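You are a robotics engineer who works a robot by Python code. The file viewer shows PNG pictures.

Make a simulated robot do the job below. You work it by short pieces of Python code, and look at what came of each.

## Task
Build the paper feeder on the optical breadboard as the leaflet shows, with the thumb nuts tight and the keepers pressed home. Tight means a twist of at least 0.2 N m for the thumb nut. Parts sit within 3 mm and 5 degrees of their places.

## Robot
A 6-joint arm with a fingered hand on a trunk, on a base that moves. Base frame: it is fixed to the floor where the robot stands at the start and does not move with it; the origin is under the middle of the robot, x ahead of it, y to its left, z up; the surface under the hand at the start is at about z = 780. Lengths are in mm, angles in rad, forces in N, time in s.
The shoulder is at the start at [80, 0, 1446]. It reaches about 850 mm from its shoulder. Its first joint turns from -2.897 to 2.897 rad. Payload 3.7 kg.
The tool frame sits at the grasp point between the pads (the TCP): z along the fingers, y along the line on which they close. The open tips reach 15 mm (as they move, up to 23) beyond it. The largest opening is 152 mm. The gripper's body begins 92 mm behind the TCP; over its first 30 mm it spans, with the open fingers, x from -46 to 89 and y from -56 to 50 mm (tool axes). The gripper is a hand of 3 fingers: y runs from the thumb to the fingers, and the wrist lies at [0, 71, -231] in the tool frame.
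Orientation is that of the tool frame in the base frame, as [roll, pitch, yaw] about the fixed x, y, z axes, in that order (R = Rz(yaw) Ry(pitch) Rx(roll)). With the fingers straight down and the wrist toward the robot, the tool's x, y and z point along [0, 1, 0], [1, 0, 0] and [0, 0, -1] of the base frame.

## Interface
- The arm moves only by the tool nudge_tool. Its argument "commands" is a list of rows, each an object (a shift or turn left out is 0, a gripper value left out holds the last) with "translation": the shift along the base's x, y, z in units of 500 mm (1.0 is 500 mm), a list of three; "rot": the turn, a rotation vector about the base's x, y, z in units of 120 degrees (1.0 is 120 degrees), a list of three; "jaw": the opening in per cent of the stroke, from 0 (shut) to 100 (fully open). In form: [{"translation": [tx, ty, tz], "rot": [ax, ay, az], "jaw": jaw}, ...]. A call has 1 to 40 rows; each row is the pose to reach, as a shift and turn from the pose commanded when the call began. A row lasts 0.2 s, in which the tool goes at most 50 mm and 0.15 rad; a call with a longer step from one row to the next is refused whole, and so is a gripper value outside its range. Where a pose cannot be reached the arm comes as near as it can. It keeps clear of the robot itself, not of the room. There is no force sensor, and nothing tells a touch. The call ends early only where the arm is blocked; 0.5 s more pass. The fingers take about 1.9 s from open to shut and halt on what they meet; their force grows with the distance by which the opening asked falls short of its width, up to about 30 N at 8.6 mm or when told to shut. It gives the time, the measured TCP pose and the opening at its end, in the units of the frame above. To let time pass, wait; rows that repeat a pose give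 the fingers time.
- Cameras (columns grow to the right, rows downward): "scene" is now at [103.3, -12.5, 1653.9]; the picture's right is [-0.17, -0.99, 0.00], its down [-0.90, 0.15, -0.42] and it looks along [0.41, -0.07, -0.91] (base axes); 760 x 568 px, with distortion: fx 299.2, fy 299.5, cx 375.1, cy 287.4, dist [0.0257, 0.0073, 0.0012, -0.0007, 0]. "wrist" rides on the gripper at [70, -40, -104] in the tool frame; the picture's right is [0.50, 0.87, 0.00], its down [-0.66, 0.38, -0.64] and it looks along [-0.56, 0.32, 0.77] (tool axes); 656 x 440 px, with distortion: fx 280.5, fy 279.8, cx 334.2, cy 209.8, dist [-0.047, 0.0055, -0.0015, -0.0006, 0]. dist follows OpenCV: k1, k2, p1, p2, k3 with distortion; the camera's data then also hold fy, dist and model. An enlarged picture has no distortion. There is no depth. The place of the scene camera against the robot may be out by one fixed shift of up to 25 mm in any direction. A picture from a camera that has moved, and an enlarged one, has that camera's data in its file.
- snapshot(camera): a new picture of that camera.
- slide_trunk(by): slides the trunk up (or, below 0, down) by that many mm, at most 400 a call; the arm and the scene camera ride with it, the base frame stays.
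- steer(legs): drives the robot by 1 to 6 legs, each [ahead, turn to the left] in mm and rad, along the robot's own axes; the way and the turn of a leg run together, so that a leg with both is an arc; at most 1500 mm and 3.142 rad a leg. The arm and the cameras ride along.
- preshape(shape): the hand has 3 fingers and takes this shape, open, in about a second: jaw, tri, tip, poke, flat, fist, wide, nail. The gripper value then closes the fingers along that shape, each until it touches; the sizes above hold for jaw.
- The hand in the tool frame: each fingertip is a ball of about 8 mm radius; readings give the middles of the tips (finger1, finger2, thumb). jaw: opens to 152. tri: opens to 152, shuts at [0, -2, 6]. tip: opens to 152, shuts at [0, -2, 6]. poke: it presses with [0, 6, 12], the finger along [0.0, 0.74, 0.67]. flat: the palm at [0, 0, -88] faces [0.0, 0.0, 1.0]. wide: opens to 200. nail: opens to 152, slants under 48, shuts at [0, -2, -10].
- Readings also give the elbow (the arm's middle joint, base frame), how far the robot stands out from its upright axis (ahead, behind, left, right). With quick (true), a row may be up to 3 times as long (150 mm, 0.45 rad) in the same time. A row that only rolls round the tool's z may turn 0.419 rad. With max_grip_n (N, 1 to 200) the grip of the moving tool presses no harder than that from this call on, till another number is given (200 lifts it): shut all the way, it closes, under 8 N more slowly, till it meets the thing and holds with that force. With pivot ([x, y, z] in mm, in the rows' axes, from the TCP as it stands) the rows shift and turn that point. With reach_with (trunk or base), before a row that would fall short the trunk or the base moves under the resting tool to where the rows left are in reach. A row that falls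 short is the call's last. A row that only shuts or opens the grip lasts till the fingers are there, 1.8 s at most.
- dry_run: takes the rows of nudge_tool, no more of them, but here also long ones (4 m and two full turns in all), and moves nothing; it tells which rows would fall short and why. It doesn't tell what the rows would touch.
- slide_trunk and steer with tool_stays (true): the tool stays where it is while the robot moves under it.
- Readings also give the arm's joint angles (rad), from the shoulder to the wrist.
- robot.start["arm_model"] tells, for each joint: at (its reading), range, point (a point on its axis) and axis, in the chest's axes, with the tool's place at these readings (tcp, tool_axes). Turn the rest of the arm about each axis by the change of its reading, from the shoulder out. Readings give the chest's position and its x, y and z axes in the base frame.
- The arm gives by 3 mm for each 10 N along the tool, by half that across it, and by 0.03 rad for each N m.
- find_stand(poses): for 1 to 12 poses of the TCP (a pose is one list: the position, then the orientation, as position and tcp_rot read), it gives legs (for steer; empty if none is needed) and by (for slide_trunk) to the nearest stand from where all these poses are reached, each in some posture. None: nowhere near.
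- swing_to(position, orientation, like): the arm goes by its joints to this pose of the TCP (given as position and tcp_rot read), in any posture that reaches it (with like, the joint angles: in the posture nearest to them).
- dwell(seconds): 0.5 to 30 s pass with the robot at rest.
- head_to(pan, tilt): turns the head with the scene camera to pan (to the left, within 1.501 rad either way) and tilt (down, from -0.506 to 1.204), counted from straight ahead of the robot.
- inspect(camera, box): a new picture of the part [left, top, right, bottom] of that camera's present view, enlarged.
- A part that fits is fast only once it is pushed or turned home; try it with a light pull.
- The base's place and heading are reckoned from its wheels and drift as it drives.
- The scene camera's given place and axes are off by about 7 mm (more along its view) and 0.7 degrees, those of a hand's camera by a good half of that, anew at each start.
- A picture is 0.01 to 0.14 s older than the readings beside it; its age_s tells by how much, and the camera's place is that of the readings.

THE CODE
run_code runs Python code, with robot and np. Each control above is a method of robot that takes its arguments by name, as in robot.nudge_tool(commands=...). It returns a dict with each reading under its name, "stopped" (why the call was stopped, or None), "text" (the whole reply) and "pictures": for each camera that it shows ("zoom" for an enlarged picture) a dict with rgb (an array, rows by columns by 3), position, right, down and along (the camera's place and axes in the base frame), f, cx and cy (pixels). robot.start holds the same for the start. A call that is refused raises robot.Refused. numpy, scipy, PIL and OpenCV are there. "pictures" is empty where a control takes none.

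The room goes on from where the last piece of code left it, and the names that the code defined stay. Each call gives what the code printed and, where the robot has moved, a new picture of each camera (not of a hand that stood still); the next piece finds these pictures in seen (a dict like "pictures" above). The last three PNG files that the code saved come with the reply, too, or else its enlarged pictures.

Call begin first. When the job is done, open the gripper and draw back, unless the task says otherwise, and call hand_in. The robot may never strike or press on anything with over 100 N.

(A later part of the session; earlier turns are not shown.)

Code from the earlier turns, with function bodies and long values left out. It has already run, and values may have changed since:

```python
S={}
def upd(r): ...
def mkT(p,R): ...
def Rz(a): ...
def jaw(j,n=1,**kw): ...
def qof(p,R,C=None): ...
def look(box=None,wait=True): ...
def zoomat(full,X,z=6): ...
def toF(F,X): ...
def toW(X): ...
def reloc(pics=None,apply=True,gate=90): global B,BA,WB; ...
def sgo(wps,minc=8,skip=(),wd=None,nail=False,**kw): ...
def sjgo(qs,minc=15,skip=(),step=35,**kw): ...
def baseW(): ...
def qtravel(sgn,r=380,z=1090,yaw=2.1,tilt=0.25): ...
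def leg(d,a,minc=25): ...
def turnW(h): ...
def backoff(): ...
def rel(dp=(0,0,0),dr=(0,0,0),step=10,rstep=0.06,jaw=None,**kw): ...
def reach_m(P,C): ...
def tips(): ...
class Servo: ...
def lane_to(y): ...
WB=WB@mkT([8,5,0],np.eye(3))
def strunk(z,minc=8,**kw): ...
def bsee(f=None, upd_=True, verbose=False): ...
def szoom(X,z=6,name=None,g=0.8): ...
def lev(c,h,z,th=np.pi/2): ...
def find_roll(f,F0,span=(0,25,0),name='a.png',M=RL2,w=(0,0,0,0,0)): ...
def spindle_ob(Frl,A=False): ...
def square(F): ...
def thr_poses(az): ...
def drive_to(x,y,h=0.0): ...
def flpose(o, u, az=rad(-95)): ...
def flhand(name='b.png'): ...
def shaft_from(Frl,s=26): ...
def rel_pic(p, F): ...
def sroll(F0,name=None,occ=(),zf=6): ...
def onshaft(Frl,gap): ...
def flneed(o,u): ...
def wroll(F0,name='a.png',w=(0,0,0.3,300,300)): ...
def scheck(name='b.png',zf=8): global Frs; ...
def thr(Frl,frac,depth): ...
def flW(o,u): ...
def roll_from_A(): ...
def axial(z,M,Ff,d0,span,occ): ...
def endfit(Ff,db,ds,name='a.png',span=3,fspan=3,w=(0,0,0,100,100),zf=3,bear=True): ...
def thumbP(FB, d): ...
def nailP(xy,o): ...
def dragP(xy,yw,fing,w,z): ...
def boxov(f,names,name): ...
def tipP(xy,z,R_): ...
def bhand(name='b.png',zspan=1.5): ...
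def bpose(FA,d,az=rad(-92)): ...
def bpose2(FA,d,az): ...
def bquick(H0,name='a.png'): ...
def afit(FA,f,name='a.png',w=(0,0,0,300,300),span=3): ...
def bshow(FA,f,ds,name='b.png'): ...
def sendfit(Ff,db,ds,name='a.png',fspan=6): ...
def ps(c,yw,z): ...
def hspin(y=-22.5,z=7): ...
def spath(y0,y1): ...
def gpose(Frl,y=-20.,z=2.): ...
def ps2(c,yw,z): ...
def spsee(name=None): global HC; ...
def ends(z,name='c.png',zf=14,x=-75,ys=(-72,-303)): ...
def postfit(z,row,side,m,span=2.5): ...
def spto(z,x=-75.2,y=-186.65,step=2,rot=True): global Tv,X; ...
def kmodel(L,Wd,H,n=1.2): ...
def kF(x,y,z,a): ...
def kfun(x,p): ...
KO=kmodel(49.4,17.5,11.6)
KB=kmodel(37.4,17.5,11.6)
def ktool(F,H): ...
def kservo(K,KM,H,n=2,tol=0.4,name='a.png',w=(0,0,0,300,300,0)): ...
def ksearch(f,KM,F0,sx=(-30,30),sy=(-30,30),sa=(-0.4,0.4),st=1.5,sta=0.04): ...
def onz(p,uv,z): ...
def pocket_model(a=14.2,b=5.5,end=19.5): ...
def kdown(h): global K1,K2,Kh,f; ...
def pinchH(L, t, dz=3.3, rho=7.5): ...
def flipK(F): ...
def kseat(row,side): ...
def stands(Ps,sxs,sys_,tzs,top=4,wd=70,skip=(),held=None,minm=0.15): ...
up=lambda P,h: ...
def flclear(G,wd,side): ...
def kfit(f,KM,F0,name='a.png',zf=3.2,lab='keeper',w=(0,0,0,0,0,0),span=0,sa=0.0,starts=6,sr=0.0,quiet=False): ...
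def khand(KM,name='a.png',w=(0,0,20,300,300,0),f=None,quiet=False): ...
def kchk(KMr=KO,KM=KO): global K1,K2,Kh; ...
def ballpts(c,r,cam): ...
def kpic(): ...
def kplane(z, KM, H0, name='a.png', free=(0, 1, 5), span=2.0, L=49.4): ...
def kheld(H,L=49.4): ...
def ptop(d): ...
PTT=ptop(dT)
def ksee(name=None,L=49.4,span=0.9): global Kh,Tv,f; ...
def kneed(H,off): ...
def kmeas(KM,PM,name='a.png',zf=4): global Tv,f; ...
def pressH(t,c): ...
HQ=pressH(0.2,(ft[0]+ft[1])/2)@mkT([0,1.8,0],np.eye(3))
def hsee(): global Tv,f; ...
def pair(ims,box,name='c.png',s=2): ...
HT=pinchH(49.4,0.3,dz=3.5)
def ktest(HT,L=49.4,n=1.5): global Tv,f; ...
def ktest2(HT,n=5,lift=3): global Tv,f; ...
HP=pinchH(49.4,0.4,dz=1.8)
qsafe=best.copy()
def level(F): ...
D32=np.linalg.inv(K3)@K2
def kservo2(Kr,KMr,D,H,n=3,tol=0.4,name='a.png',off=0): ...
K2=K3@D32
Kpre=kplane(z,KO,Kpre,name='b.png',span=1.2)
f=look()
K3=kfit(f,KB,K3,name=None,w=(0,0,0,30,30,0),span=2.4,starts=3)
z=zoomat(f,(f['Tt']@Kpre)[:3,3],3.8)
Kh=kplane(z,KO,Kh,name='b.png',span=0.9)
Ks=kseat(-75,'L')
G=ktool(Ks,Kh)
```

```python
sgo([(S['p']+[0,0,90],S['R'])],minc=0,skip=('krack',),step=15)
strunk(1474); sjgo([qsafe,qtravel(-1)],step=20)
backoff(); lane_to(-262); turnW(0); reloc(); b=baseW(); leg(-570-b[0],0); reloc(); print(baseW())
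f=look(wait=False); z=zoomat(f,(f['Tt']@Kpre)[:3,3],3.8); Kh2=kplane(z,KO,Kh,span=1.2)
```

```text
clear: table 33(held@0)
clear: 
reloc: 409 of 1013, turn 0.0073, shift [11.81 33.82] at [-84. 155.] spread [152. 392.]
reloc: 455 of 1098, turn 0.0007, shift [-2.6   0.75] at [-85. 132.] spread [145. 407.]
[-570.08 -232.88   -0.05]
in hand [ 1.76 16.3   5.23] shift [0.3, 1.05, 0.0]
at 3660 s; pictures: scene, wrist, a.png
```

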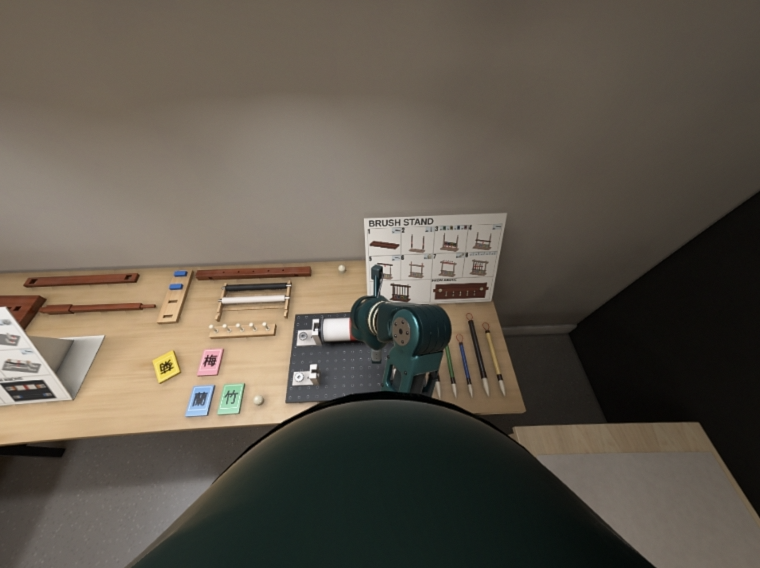

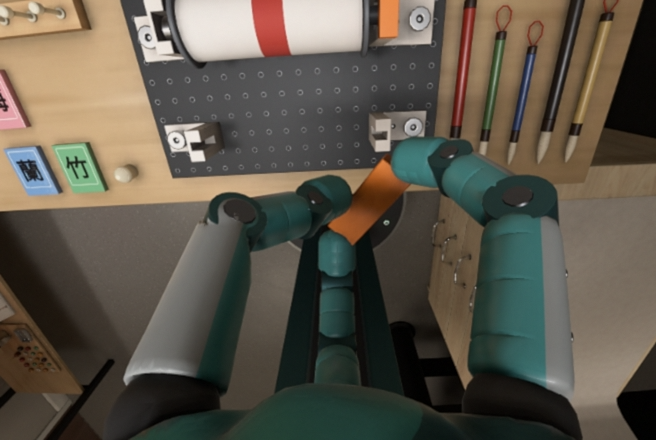

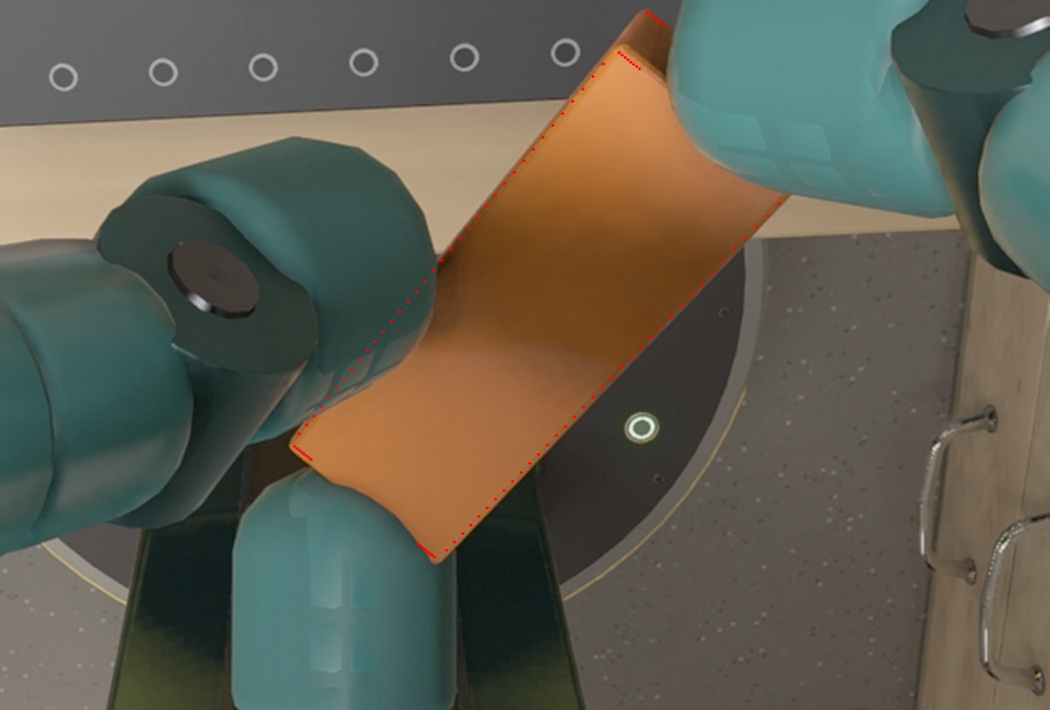

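```python
Kh=Kh2; S['held']=kheld(Kh); tips()
Ks=kseat(-75,'L'); G=ktool(Ks,Kh)
Pv=(G[0]+WB[:3,:3]@[10,32,38],G[1]); print([round(reach_m(P,S['C'])[0],2) for P in (up(Pv,60),Pv,G)])
sjgo([qof(*up(Pv,50))],step=20); sgo([Pv],minc=8,step=15)
Tv,f=bsee(verbose=True); Dv=f['Tt']@np.linalg.inv(Tv)
Kpost=kfit(f,PTT,Dv@Ks,w=(0,0,0,300,300,0),span=1.2,lab='post',zf=3.0); Ksv=np.linalg.inv(Dv)@Kpost; E=np.linalg.inv(Ks)@Ksv
cam=toF(Dv@Ks,f['position']); e=E[:3,3]-cam*E[2,3]/cam[2]; print(E.round(4),'at true height',e)
```

```text
28.6 [[31.9, 18.7, 6.1], [-28.8, 17.1, 5.0], [-0.2, -1.1, 2.7]]
[np.float64(0.43), np.float64(0.54), np.float64(0.54)]
clear: 
clear: TL 36(held@3)
board: n 51 rms 0.09 shift [ 0.9  -1.86 -0.15] rot [-0.89 -1.26 -1.72]
post W [-74.63 -75.62 892.  ] yaw -0.009 in tool [-8.59 62.08 27.83] rot [-4. 14. 24.] fit 103/203
[[ 1.    0.01 -0.   -0.8 ]
 [-0.01  1.   -0.   -0.5 ]
 [ 0.    0.    1.   -1.33]
 [ 0.    0.    0.    1.  ]] at true height [-0.14 -0.13  0.  ]
at 3670 s; pictures: scene, wrist, a.png
```

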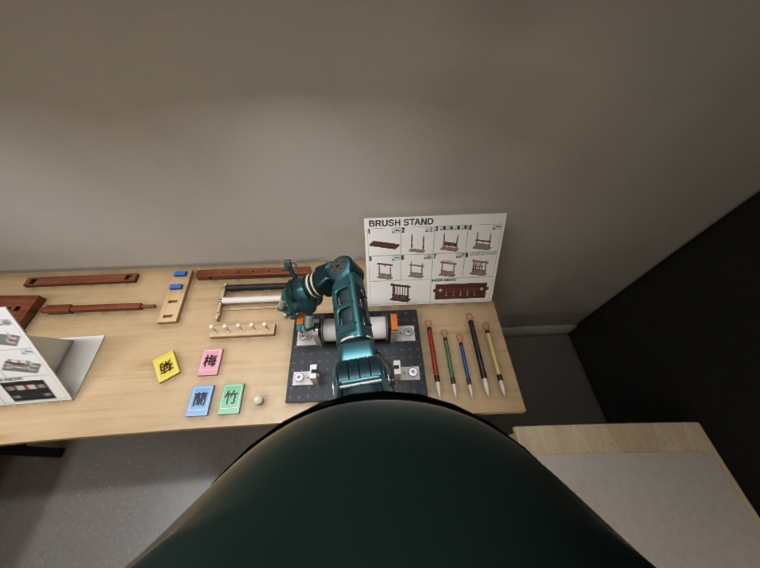

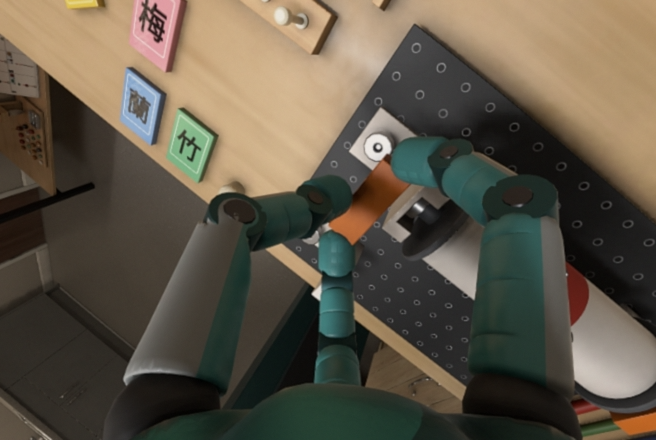

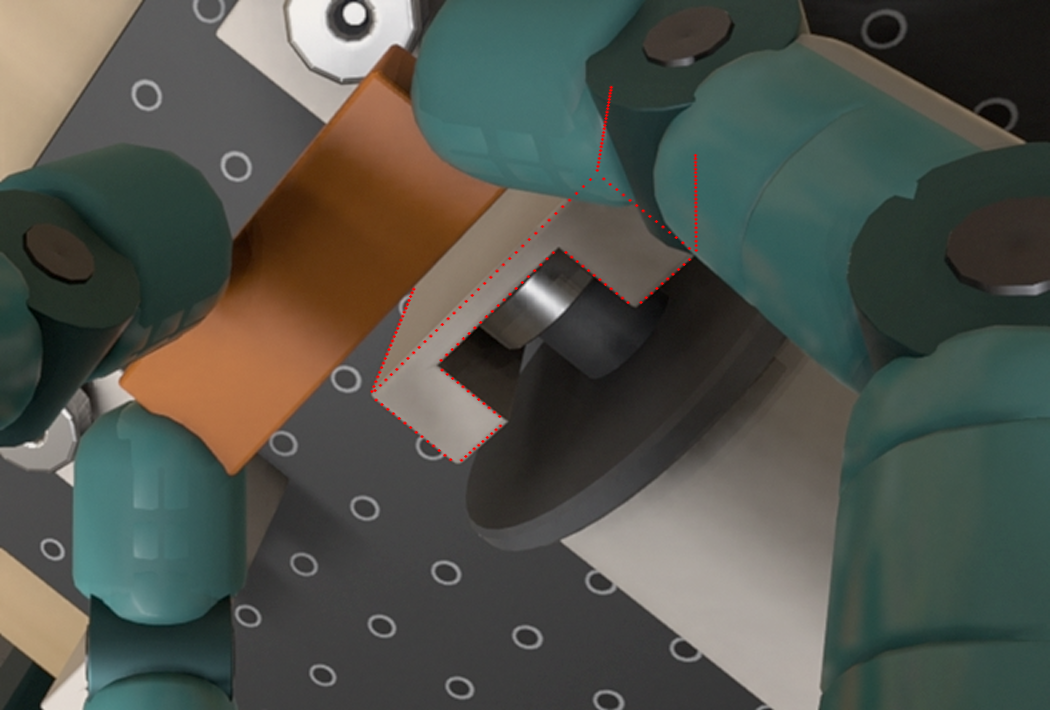

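```python
Ks=kseat(-75,'L')@mkT([-0.1,-0.1,0],Rz(-0.005))
H=ksee(); dp,dr=kneed(H,[0,-1.2,38]); rel(dp,dr,step=8)
H=ksee(); dp,dr=kneed(H,[0,-1.2,13]); rel(dp,dr,step=6)
H=ksee('a.png'); sz=szoom(Ks[:3,3],14,'c.png',g=0.7)
```

```text
keeper vs seat [9.13, 32.87, 37.46] rot [3.0, 2.0, 15.0] in-hand change [0.15, -0.15, -0.0]
keeper vs seat [0.57, 0.27, 36.59] rot [3.0, 2.0, 5.0] in-hand change [0.15, -0.15, -0.0]
keeper vs seat [-0.9, -2.53, 13.33] rot [-5.0, -6.0, -3.0] in-hand change [0.15, -0.15, 0.0]
at 3682 s; pictures: scene, wrist, a.png, c.png
```

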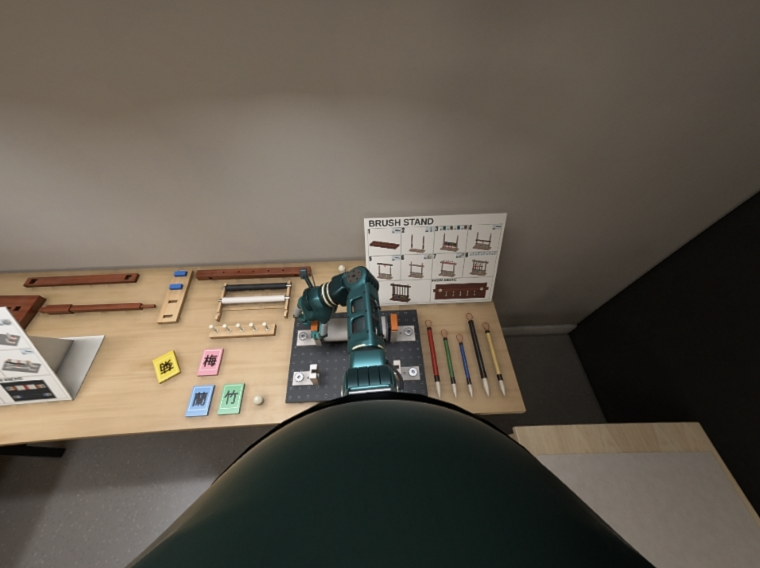

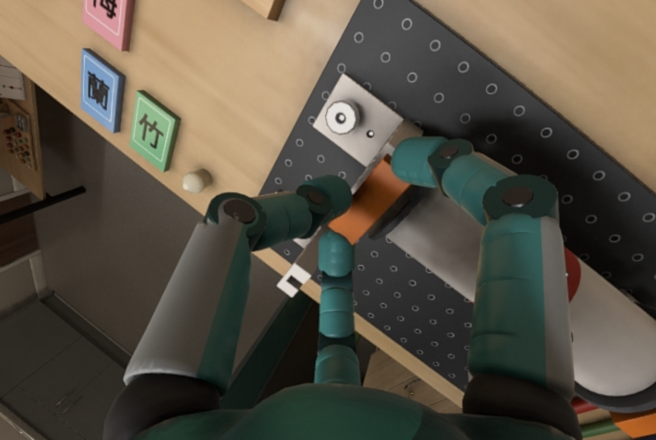

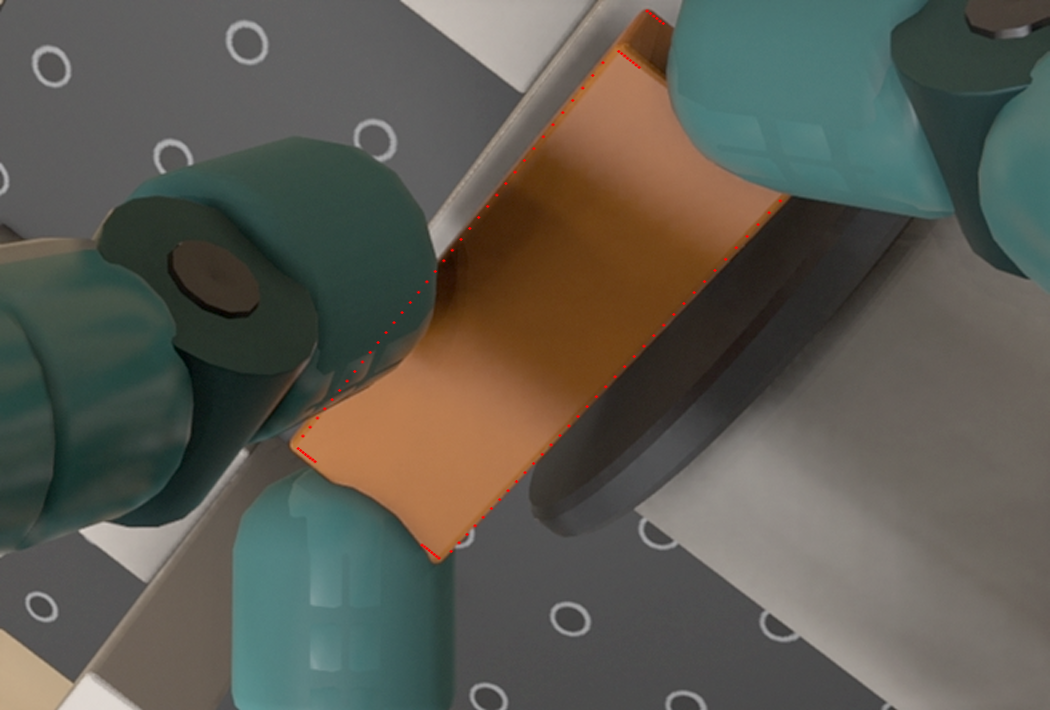

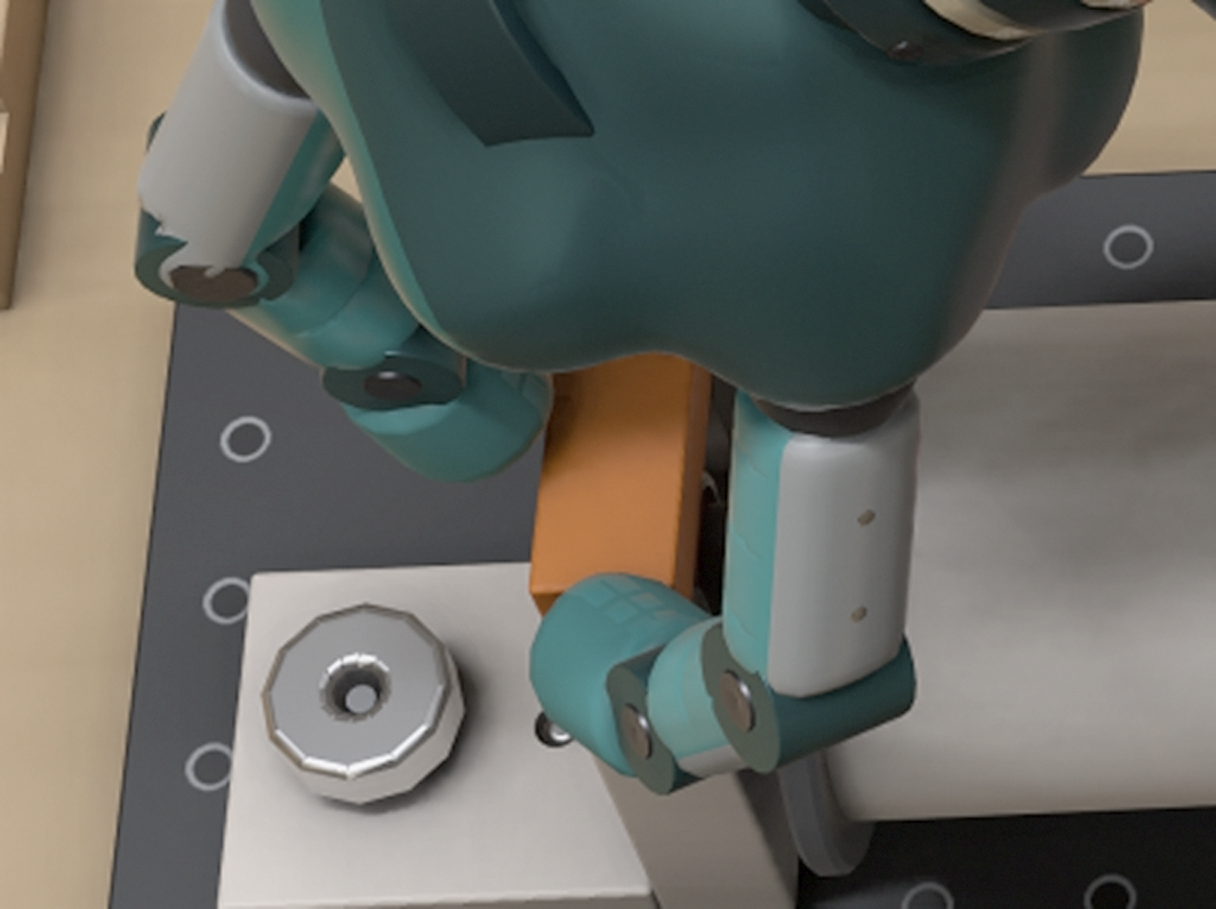

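```python
def ktrim(off,n=4):
    global H
    sv=Servo()
    for i in range(n):
        dp,dr=kneed(H,off); sv.see(dp,dr*0)
        if i and abs(dp@Ks[:3,0])<0.25 and abs(dp@Ks[:3,1])<0.6 and abs(dp[2])<1: break
        sv.move(step=2); H=ksee(L=LK)
LK=49.4
ktrim([-0.2,-1.2,9.8])
dp,dr=kneed(H,[-0.2,-1.1,5.5]); rel(dp,step=1); H=ksee('a.png'); print(S['r']['fingertips'])
```

```text
keeper vs seat [0.09, -1.29, 9.97] rot [-6.0, -6.0, -3.0] in-hand change [0.15, -0.15, 0.0]
keeper vs seat [0.05, -1.29, 9.92] rot [-6.0, -6.0, -3.0] in-hand change [0.15, -0.15, -0.0]
keeper vs seat [0.18, -1.47, 6.28] rot [-6.0, -6.0, -3.0] in-hand change [-0.3, -0.15, -0.0]
[[31.9, 18.7, 6.1], [-28.8, 17.1, 5.0], [-0.2, -1.1, 2.7]]
at 3693 s; pictures: scene, wrist, a.png
```

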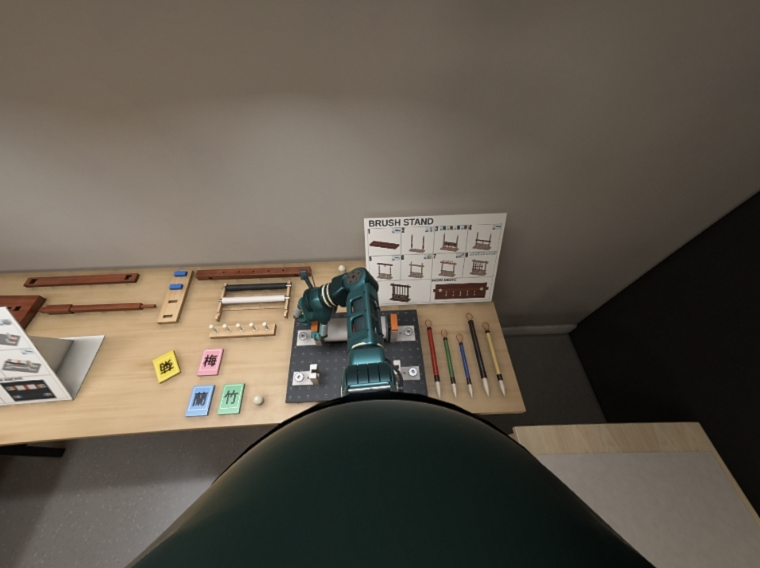

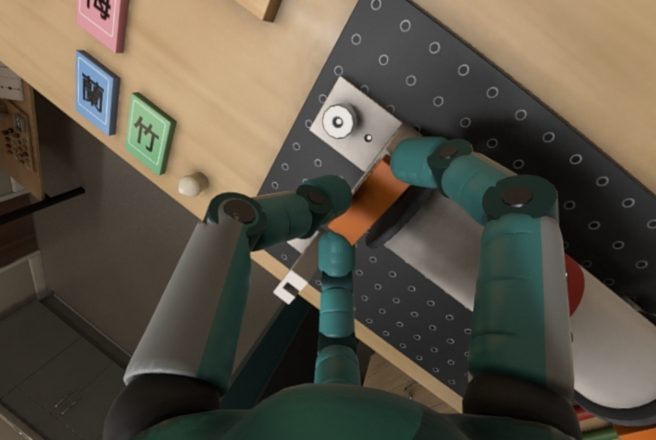

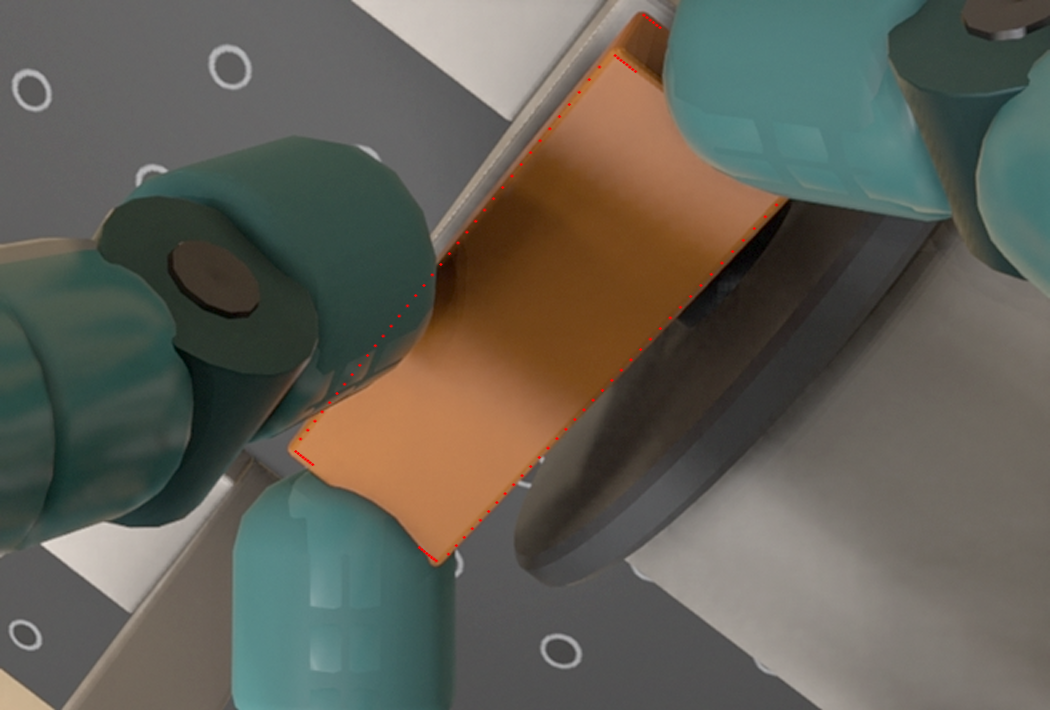

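```python
dp,dr=kneed(H,[-0.35,-0.8,3.2]); p0=S['p'].copy(); rel(dp,step=1); print(dp,S['p']-p0); H=ksee('a.png'); print(S['r']['fingertips']); sz=szoom(Ks[:3,3],14,'c.png',g=0.7)
```

```text
[-0.43  0.66 -3.  ] [-1.   3.1 -4.3]
keeper vs seat [-0.33, -0.4, 2.96] rot [-5.0, -6.0, -3.0] in-hand change [-0.3, -0.15, 0.0]
[[31.9, 18.7, 6.1], [-28.8, 17.1, 5.0], [-0.4, -1.7, 1.7]]
at 3700 s; pictures: scene, wrist, a.png, c.png
```

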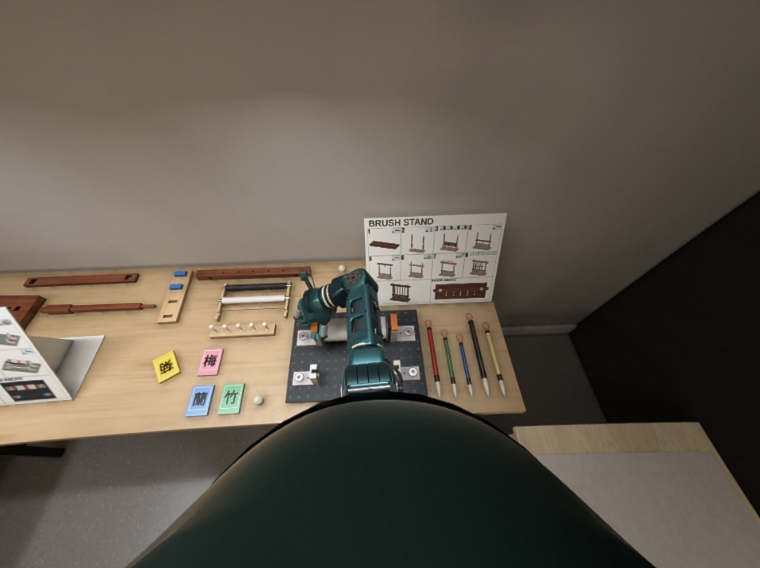

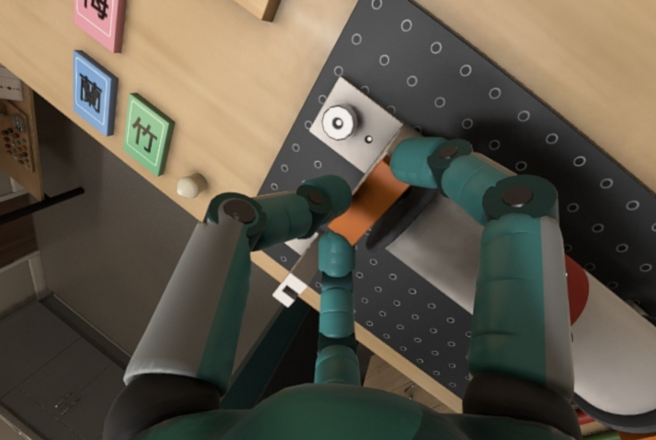

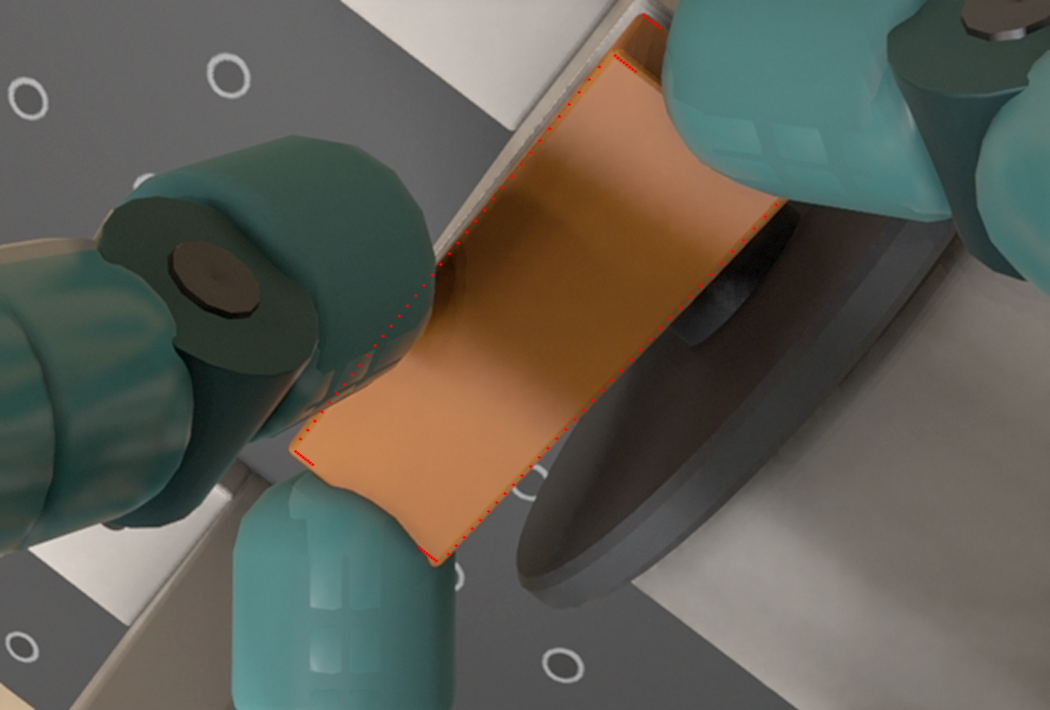

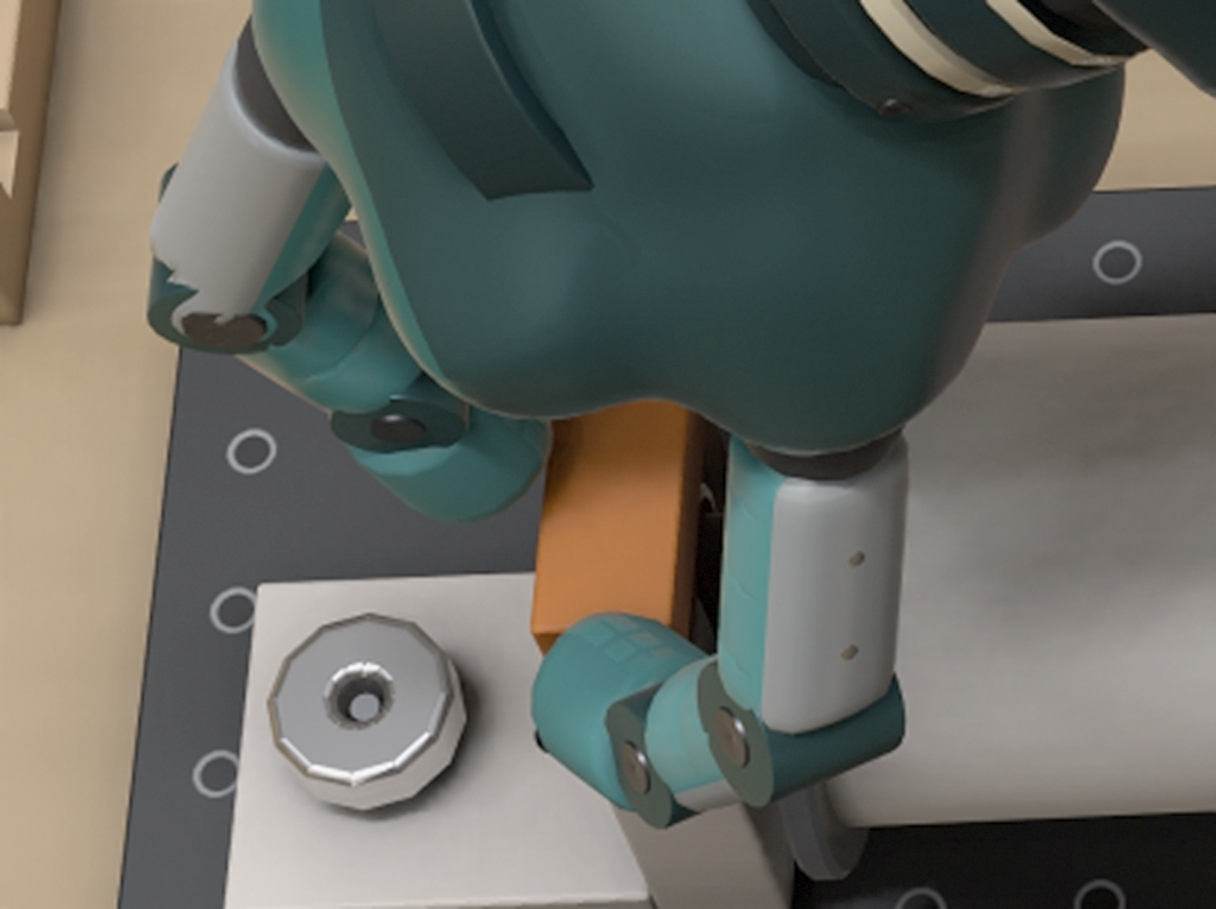

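```python
dp,dr=kneed(H,[-0.3,-0.1,-0.3]); rel(dp,step=1); H=ksee('a.png')
jaw(46,1,max_grip_n=20); tips(); S['held']=None
sgo([(S['p']+[0,0,25],S['R'])],minc=-3,step=8)
sgo([(S['p']+WB[:3,:3]@[10,25,5],S['R'])],minc=5)
F=kmeas(KO,PTT,name='b.png'); sz=szoom(Ks[:3,3],14,'c.png',g=0.7)
```

```text
keeper vs seat [-0.56, 0.52, -0.16] rot [-5.0, -7.0, -2.0] in-hand change [-0.0, -0.15, -0.0]
70.3 [[36.3, 22.0, 6.1], [-38.6, 22.1, 6.0], [-0.2, -42.8, 6.2]]
clear: flA 4(f20@0), roll 14(f10@0), TL 16(f10@0), shaft 32(f10@0)
clear: flA 21(f20@0), TL 29(f20@0), roll 31(f20@0)
keeper vs seat [1.16, 0.36, 2.38] rot [-21.0, -14.0, -10.0]
at 3711 s; pictures: scene, wrist, a.png, b.png, c.png
```

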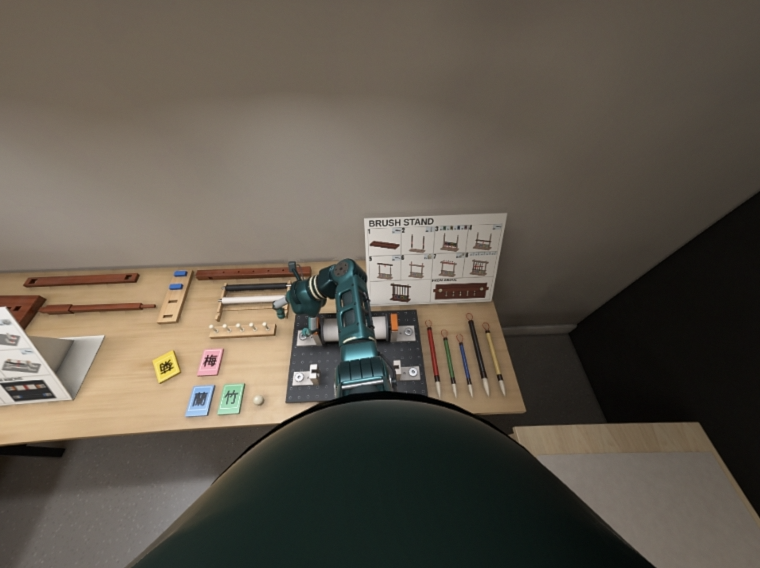

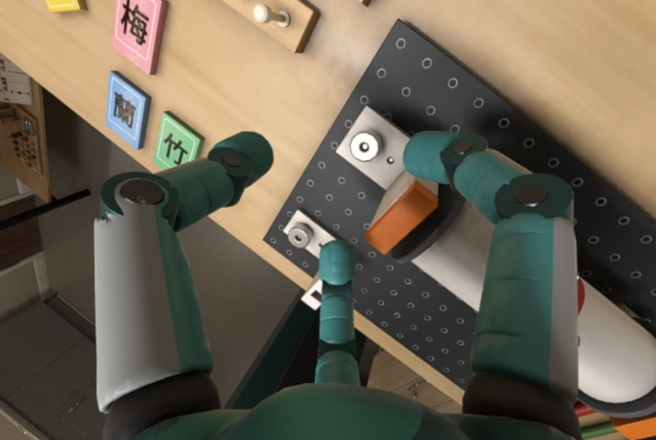

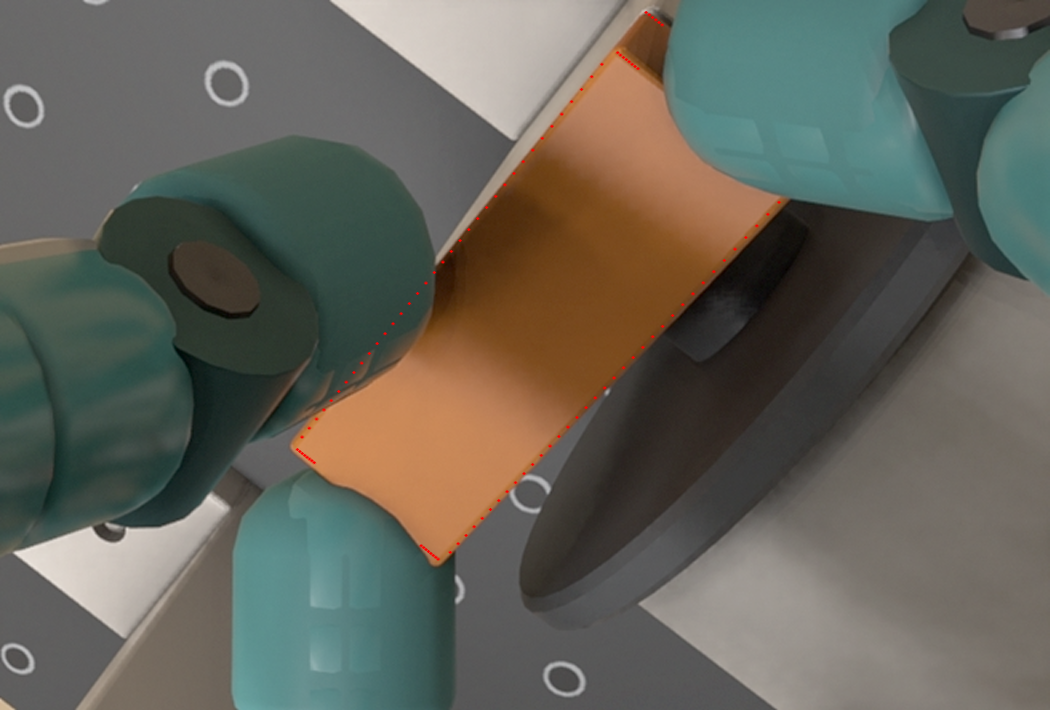

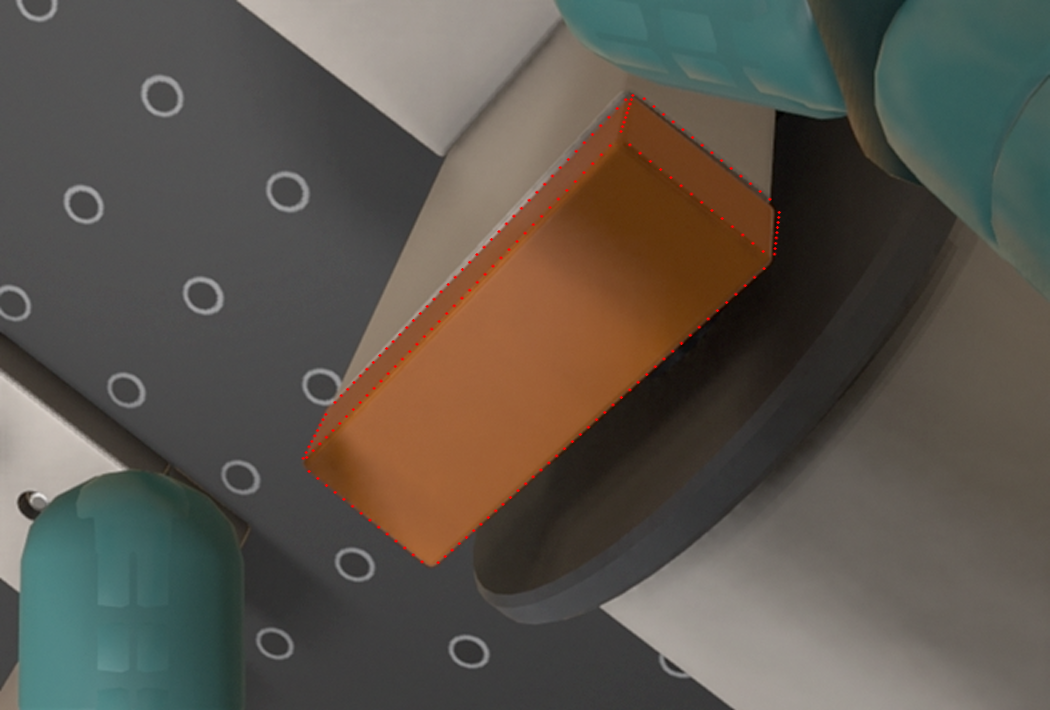

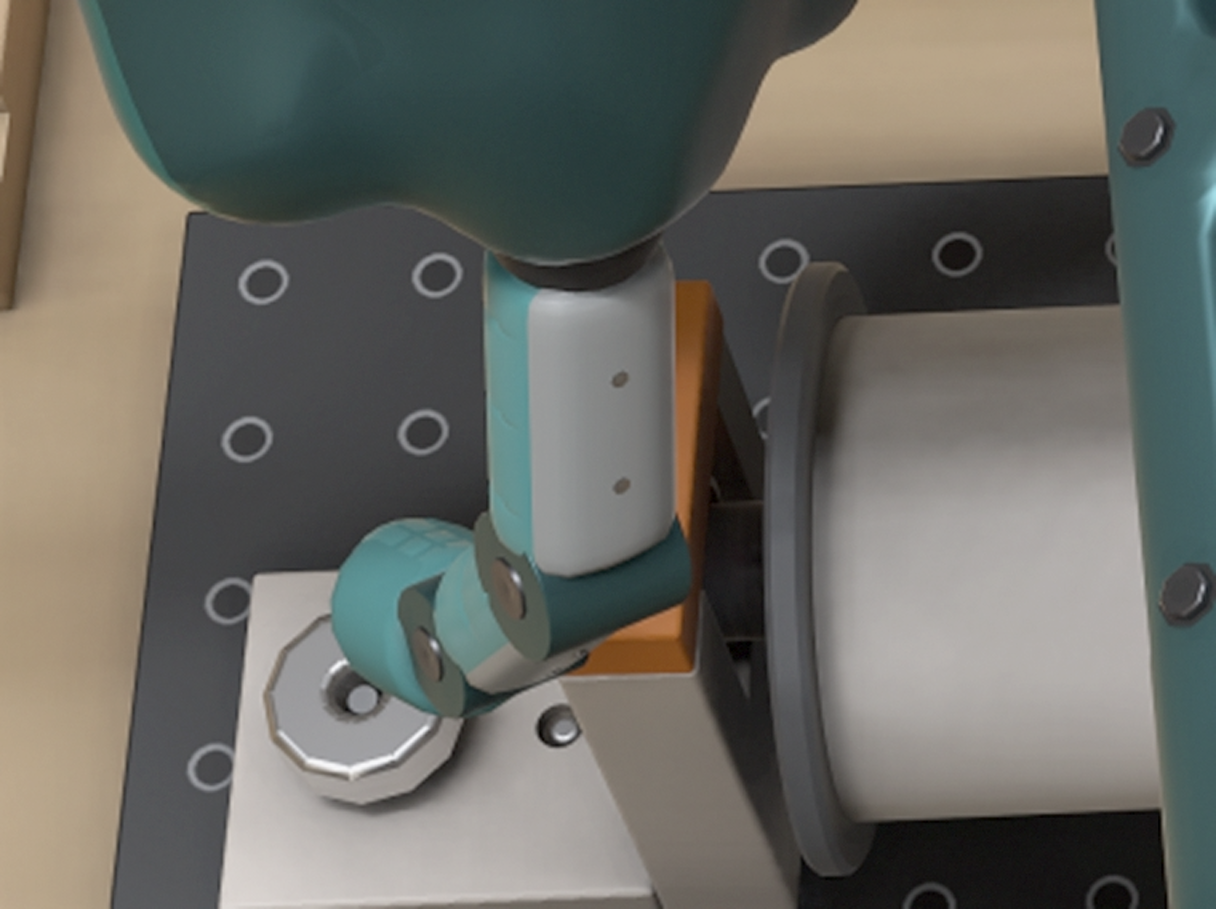

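```python
def kpress(over=9.5,name='c.png'):
    global HQ
    sgo([(S['p']+[0,0,15],S['R'])],minc=5)
    jaw(0,1,max_grip_n=30); tips(); ft=np.array(S['r']['fingertips'])
    HQ=pressH(0.2,[0,2.6,6.2])@mkT([0,1.8,0],np.eye(3))
    hsee(); dp,dr=kneed(HQ,[0,0,20]); rel(dp,dr,step=10)
    sv=Servo()
    for h in (8,3,3):
        hsee(); dp,dr=kneed(HQ,[0,0,0]); sv.see(dp,dr); sv.move(off=(0,0,h),step=4)
    E=hsee(); i0=szoom(Ks[:3,3],14)['rgb']
    p0=S['p'].copy(); d=E[2,3]+over; rel((0,0,-d),step=1); upd(robot.dwell(seconds=0.7)); E2=hsee(); print('overtravel %.1f'%(d-(E[2,3]-E2[2,3])))
    i1=szoom(Ks[:3,3],14)['rgb']
    rel((0,0,d+2),step=2); rel((0,0,14),step=6); hsee(); pair([i0,i1],(230,220,530,480),name)
kpress()
```

```text
clear: 
0.0 [[4.4, 3.0, 6.1], [-5.6, 3.4, 6.3], [0.0, -5.4, 5.5]]
tips vs seat [8.94, 40.58, 37.98] rot [197.0, -4.0, 8.0] [[4.4, 3.0, 6.1], [-5.6, 3.4, 6.3], [0.0, -5.4, 5.5]]
tips vs seat [-1.6, 0.72, 22.43] rot [3.0, 1.0, 4.0] [[4.4, 3.0, 6.1], [-5.6, 3.4, 6.3], [0.0, -5.4, 5.5]]
tips vs seat [1.08, 0.94, 7.95] rot [3.0, 2.0, -5.0] [[4.4, 3.0, 6.1], [-5.6, 3.4, 6.3], [0.0, -5.4, 5.5]]
tips vs seat [1.18, -0.04, 2.45] rot [2.0, 2.0, -5.0] [[4.4, 3.0, 6.1], [-5.6, 3.4, 6.3], [0.0, -5.4, 5.5]]
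tips vs seat [0.23, 0.05, 2.32] rot [2.0, 2.0, -5.0] [[4.4, 3.0, 6.1], [-5.6, 3.4, 6.3], [0.0, -5.4, 5.5]]
tips vs seat [0.09, 0.37, 0.23] rot [-2.0, -5.0, -4.0] [[4.4, 3.0, 6.1], [-5.6, 3.4, 6.3], [0.0, -5.4, 5.5]]
overtravel 9.7
tips vs seat [-0.78, -0.49, 18.77] rot [-5.0, -1.0, -4.0] [[4.4, 3.0, 6.1], [-5.6, 3.4, 6.3], [0.0, -5.4, 5.5]]
at 3728 s; pictures: scene, wrist, c.png
```

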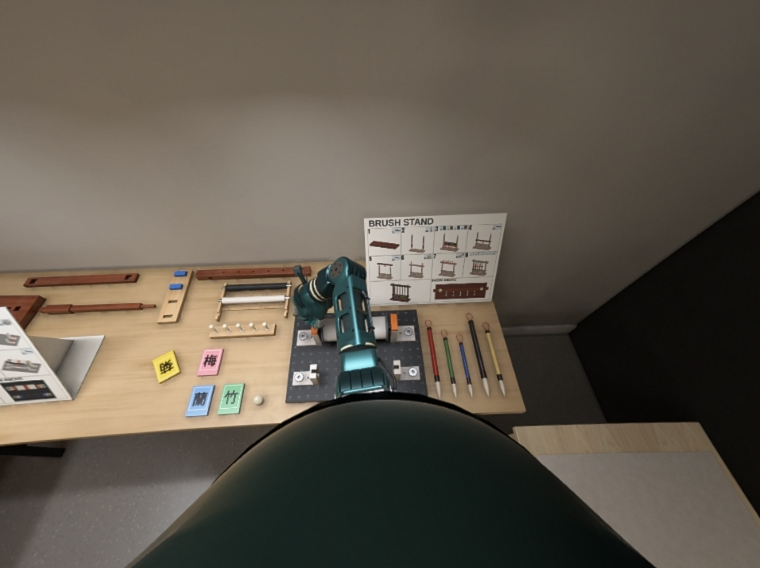

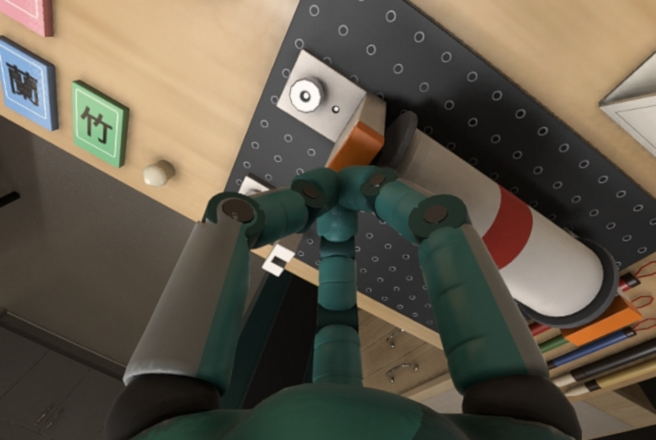

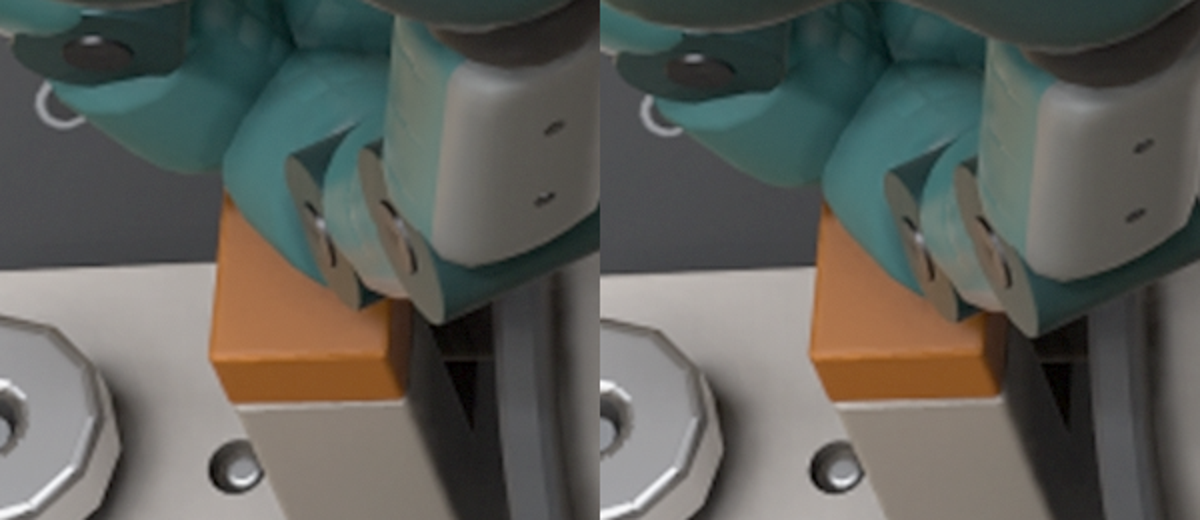

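```python
def kpull(HT,j=46):
    global Tv,f
    jaw(j,1,max_grip_n=20); tips()
    Tv,f=bsee(); dp,dr=kneed(HT,[0,0,16]); rel(dp,dr,step=8)
    Tv,f=bsee(); dp,dr=kneed(HT,[0,0,8]); rel(dp,dr,step=4)
    ktest2(HT)
    jaw(j,1,max_grip_n=20); tips()
kpull(HT)
```

```text
69.7 [[37.7, 21.6, 5.6], [-37.0, 21.6, 6.7], [-0.7, -43.1, 6.1]]
err [-0.25 -0.38  0.25]
29.2 [[31.1, 17.6, 5.8], [-32.0, 18.4, 6.0], [0.0, -4.0, 2.9]]
29.2 [[31.1, 17.6, 5.8], [-32.0, 18.4, 6.0], [0.0, -4.0, 2.9]]
28.8 [[31.1, 17.6, 5.8], [-31.1, 18.0, 6.6], [0.0, -4.0, 2.9]]
hand rose 2.511030661592166
70.5 [[37.9, 22.2, 6.3], [-37.8, 21.7, 5.7], [-0.6, -42.9, 6.9]]
at 3751 s; pictures: scene, wrist, c.png, b.png
```

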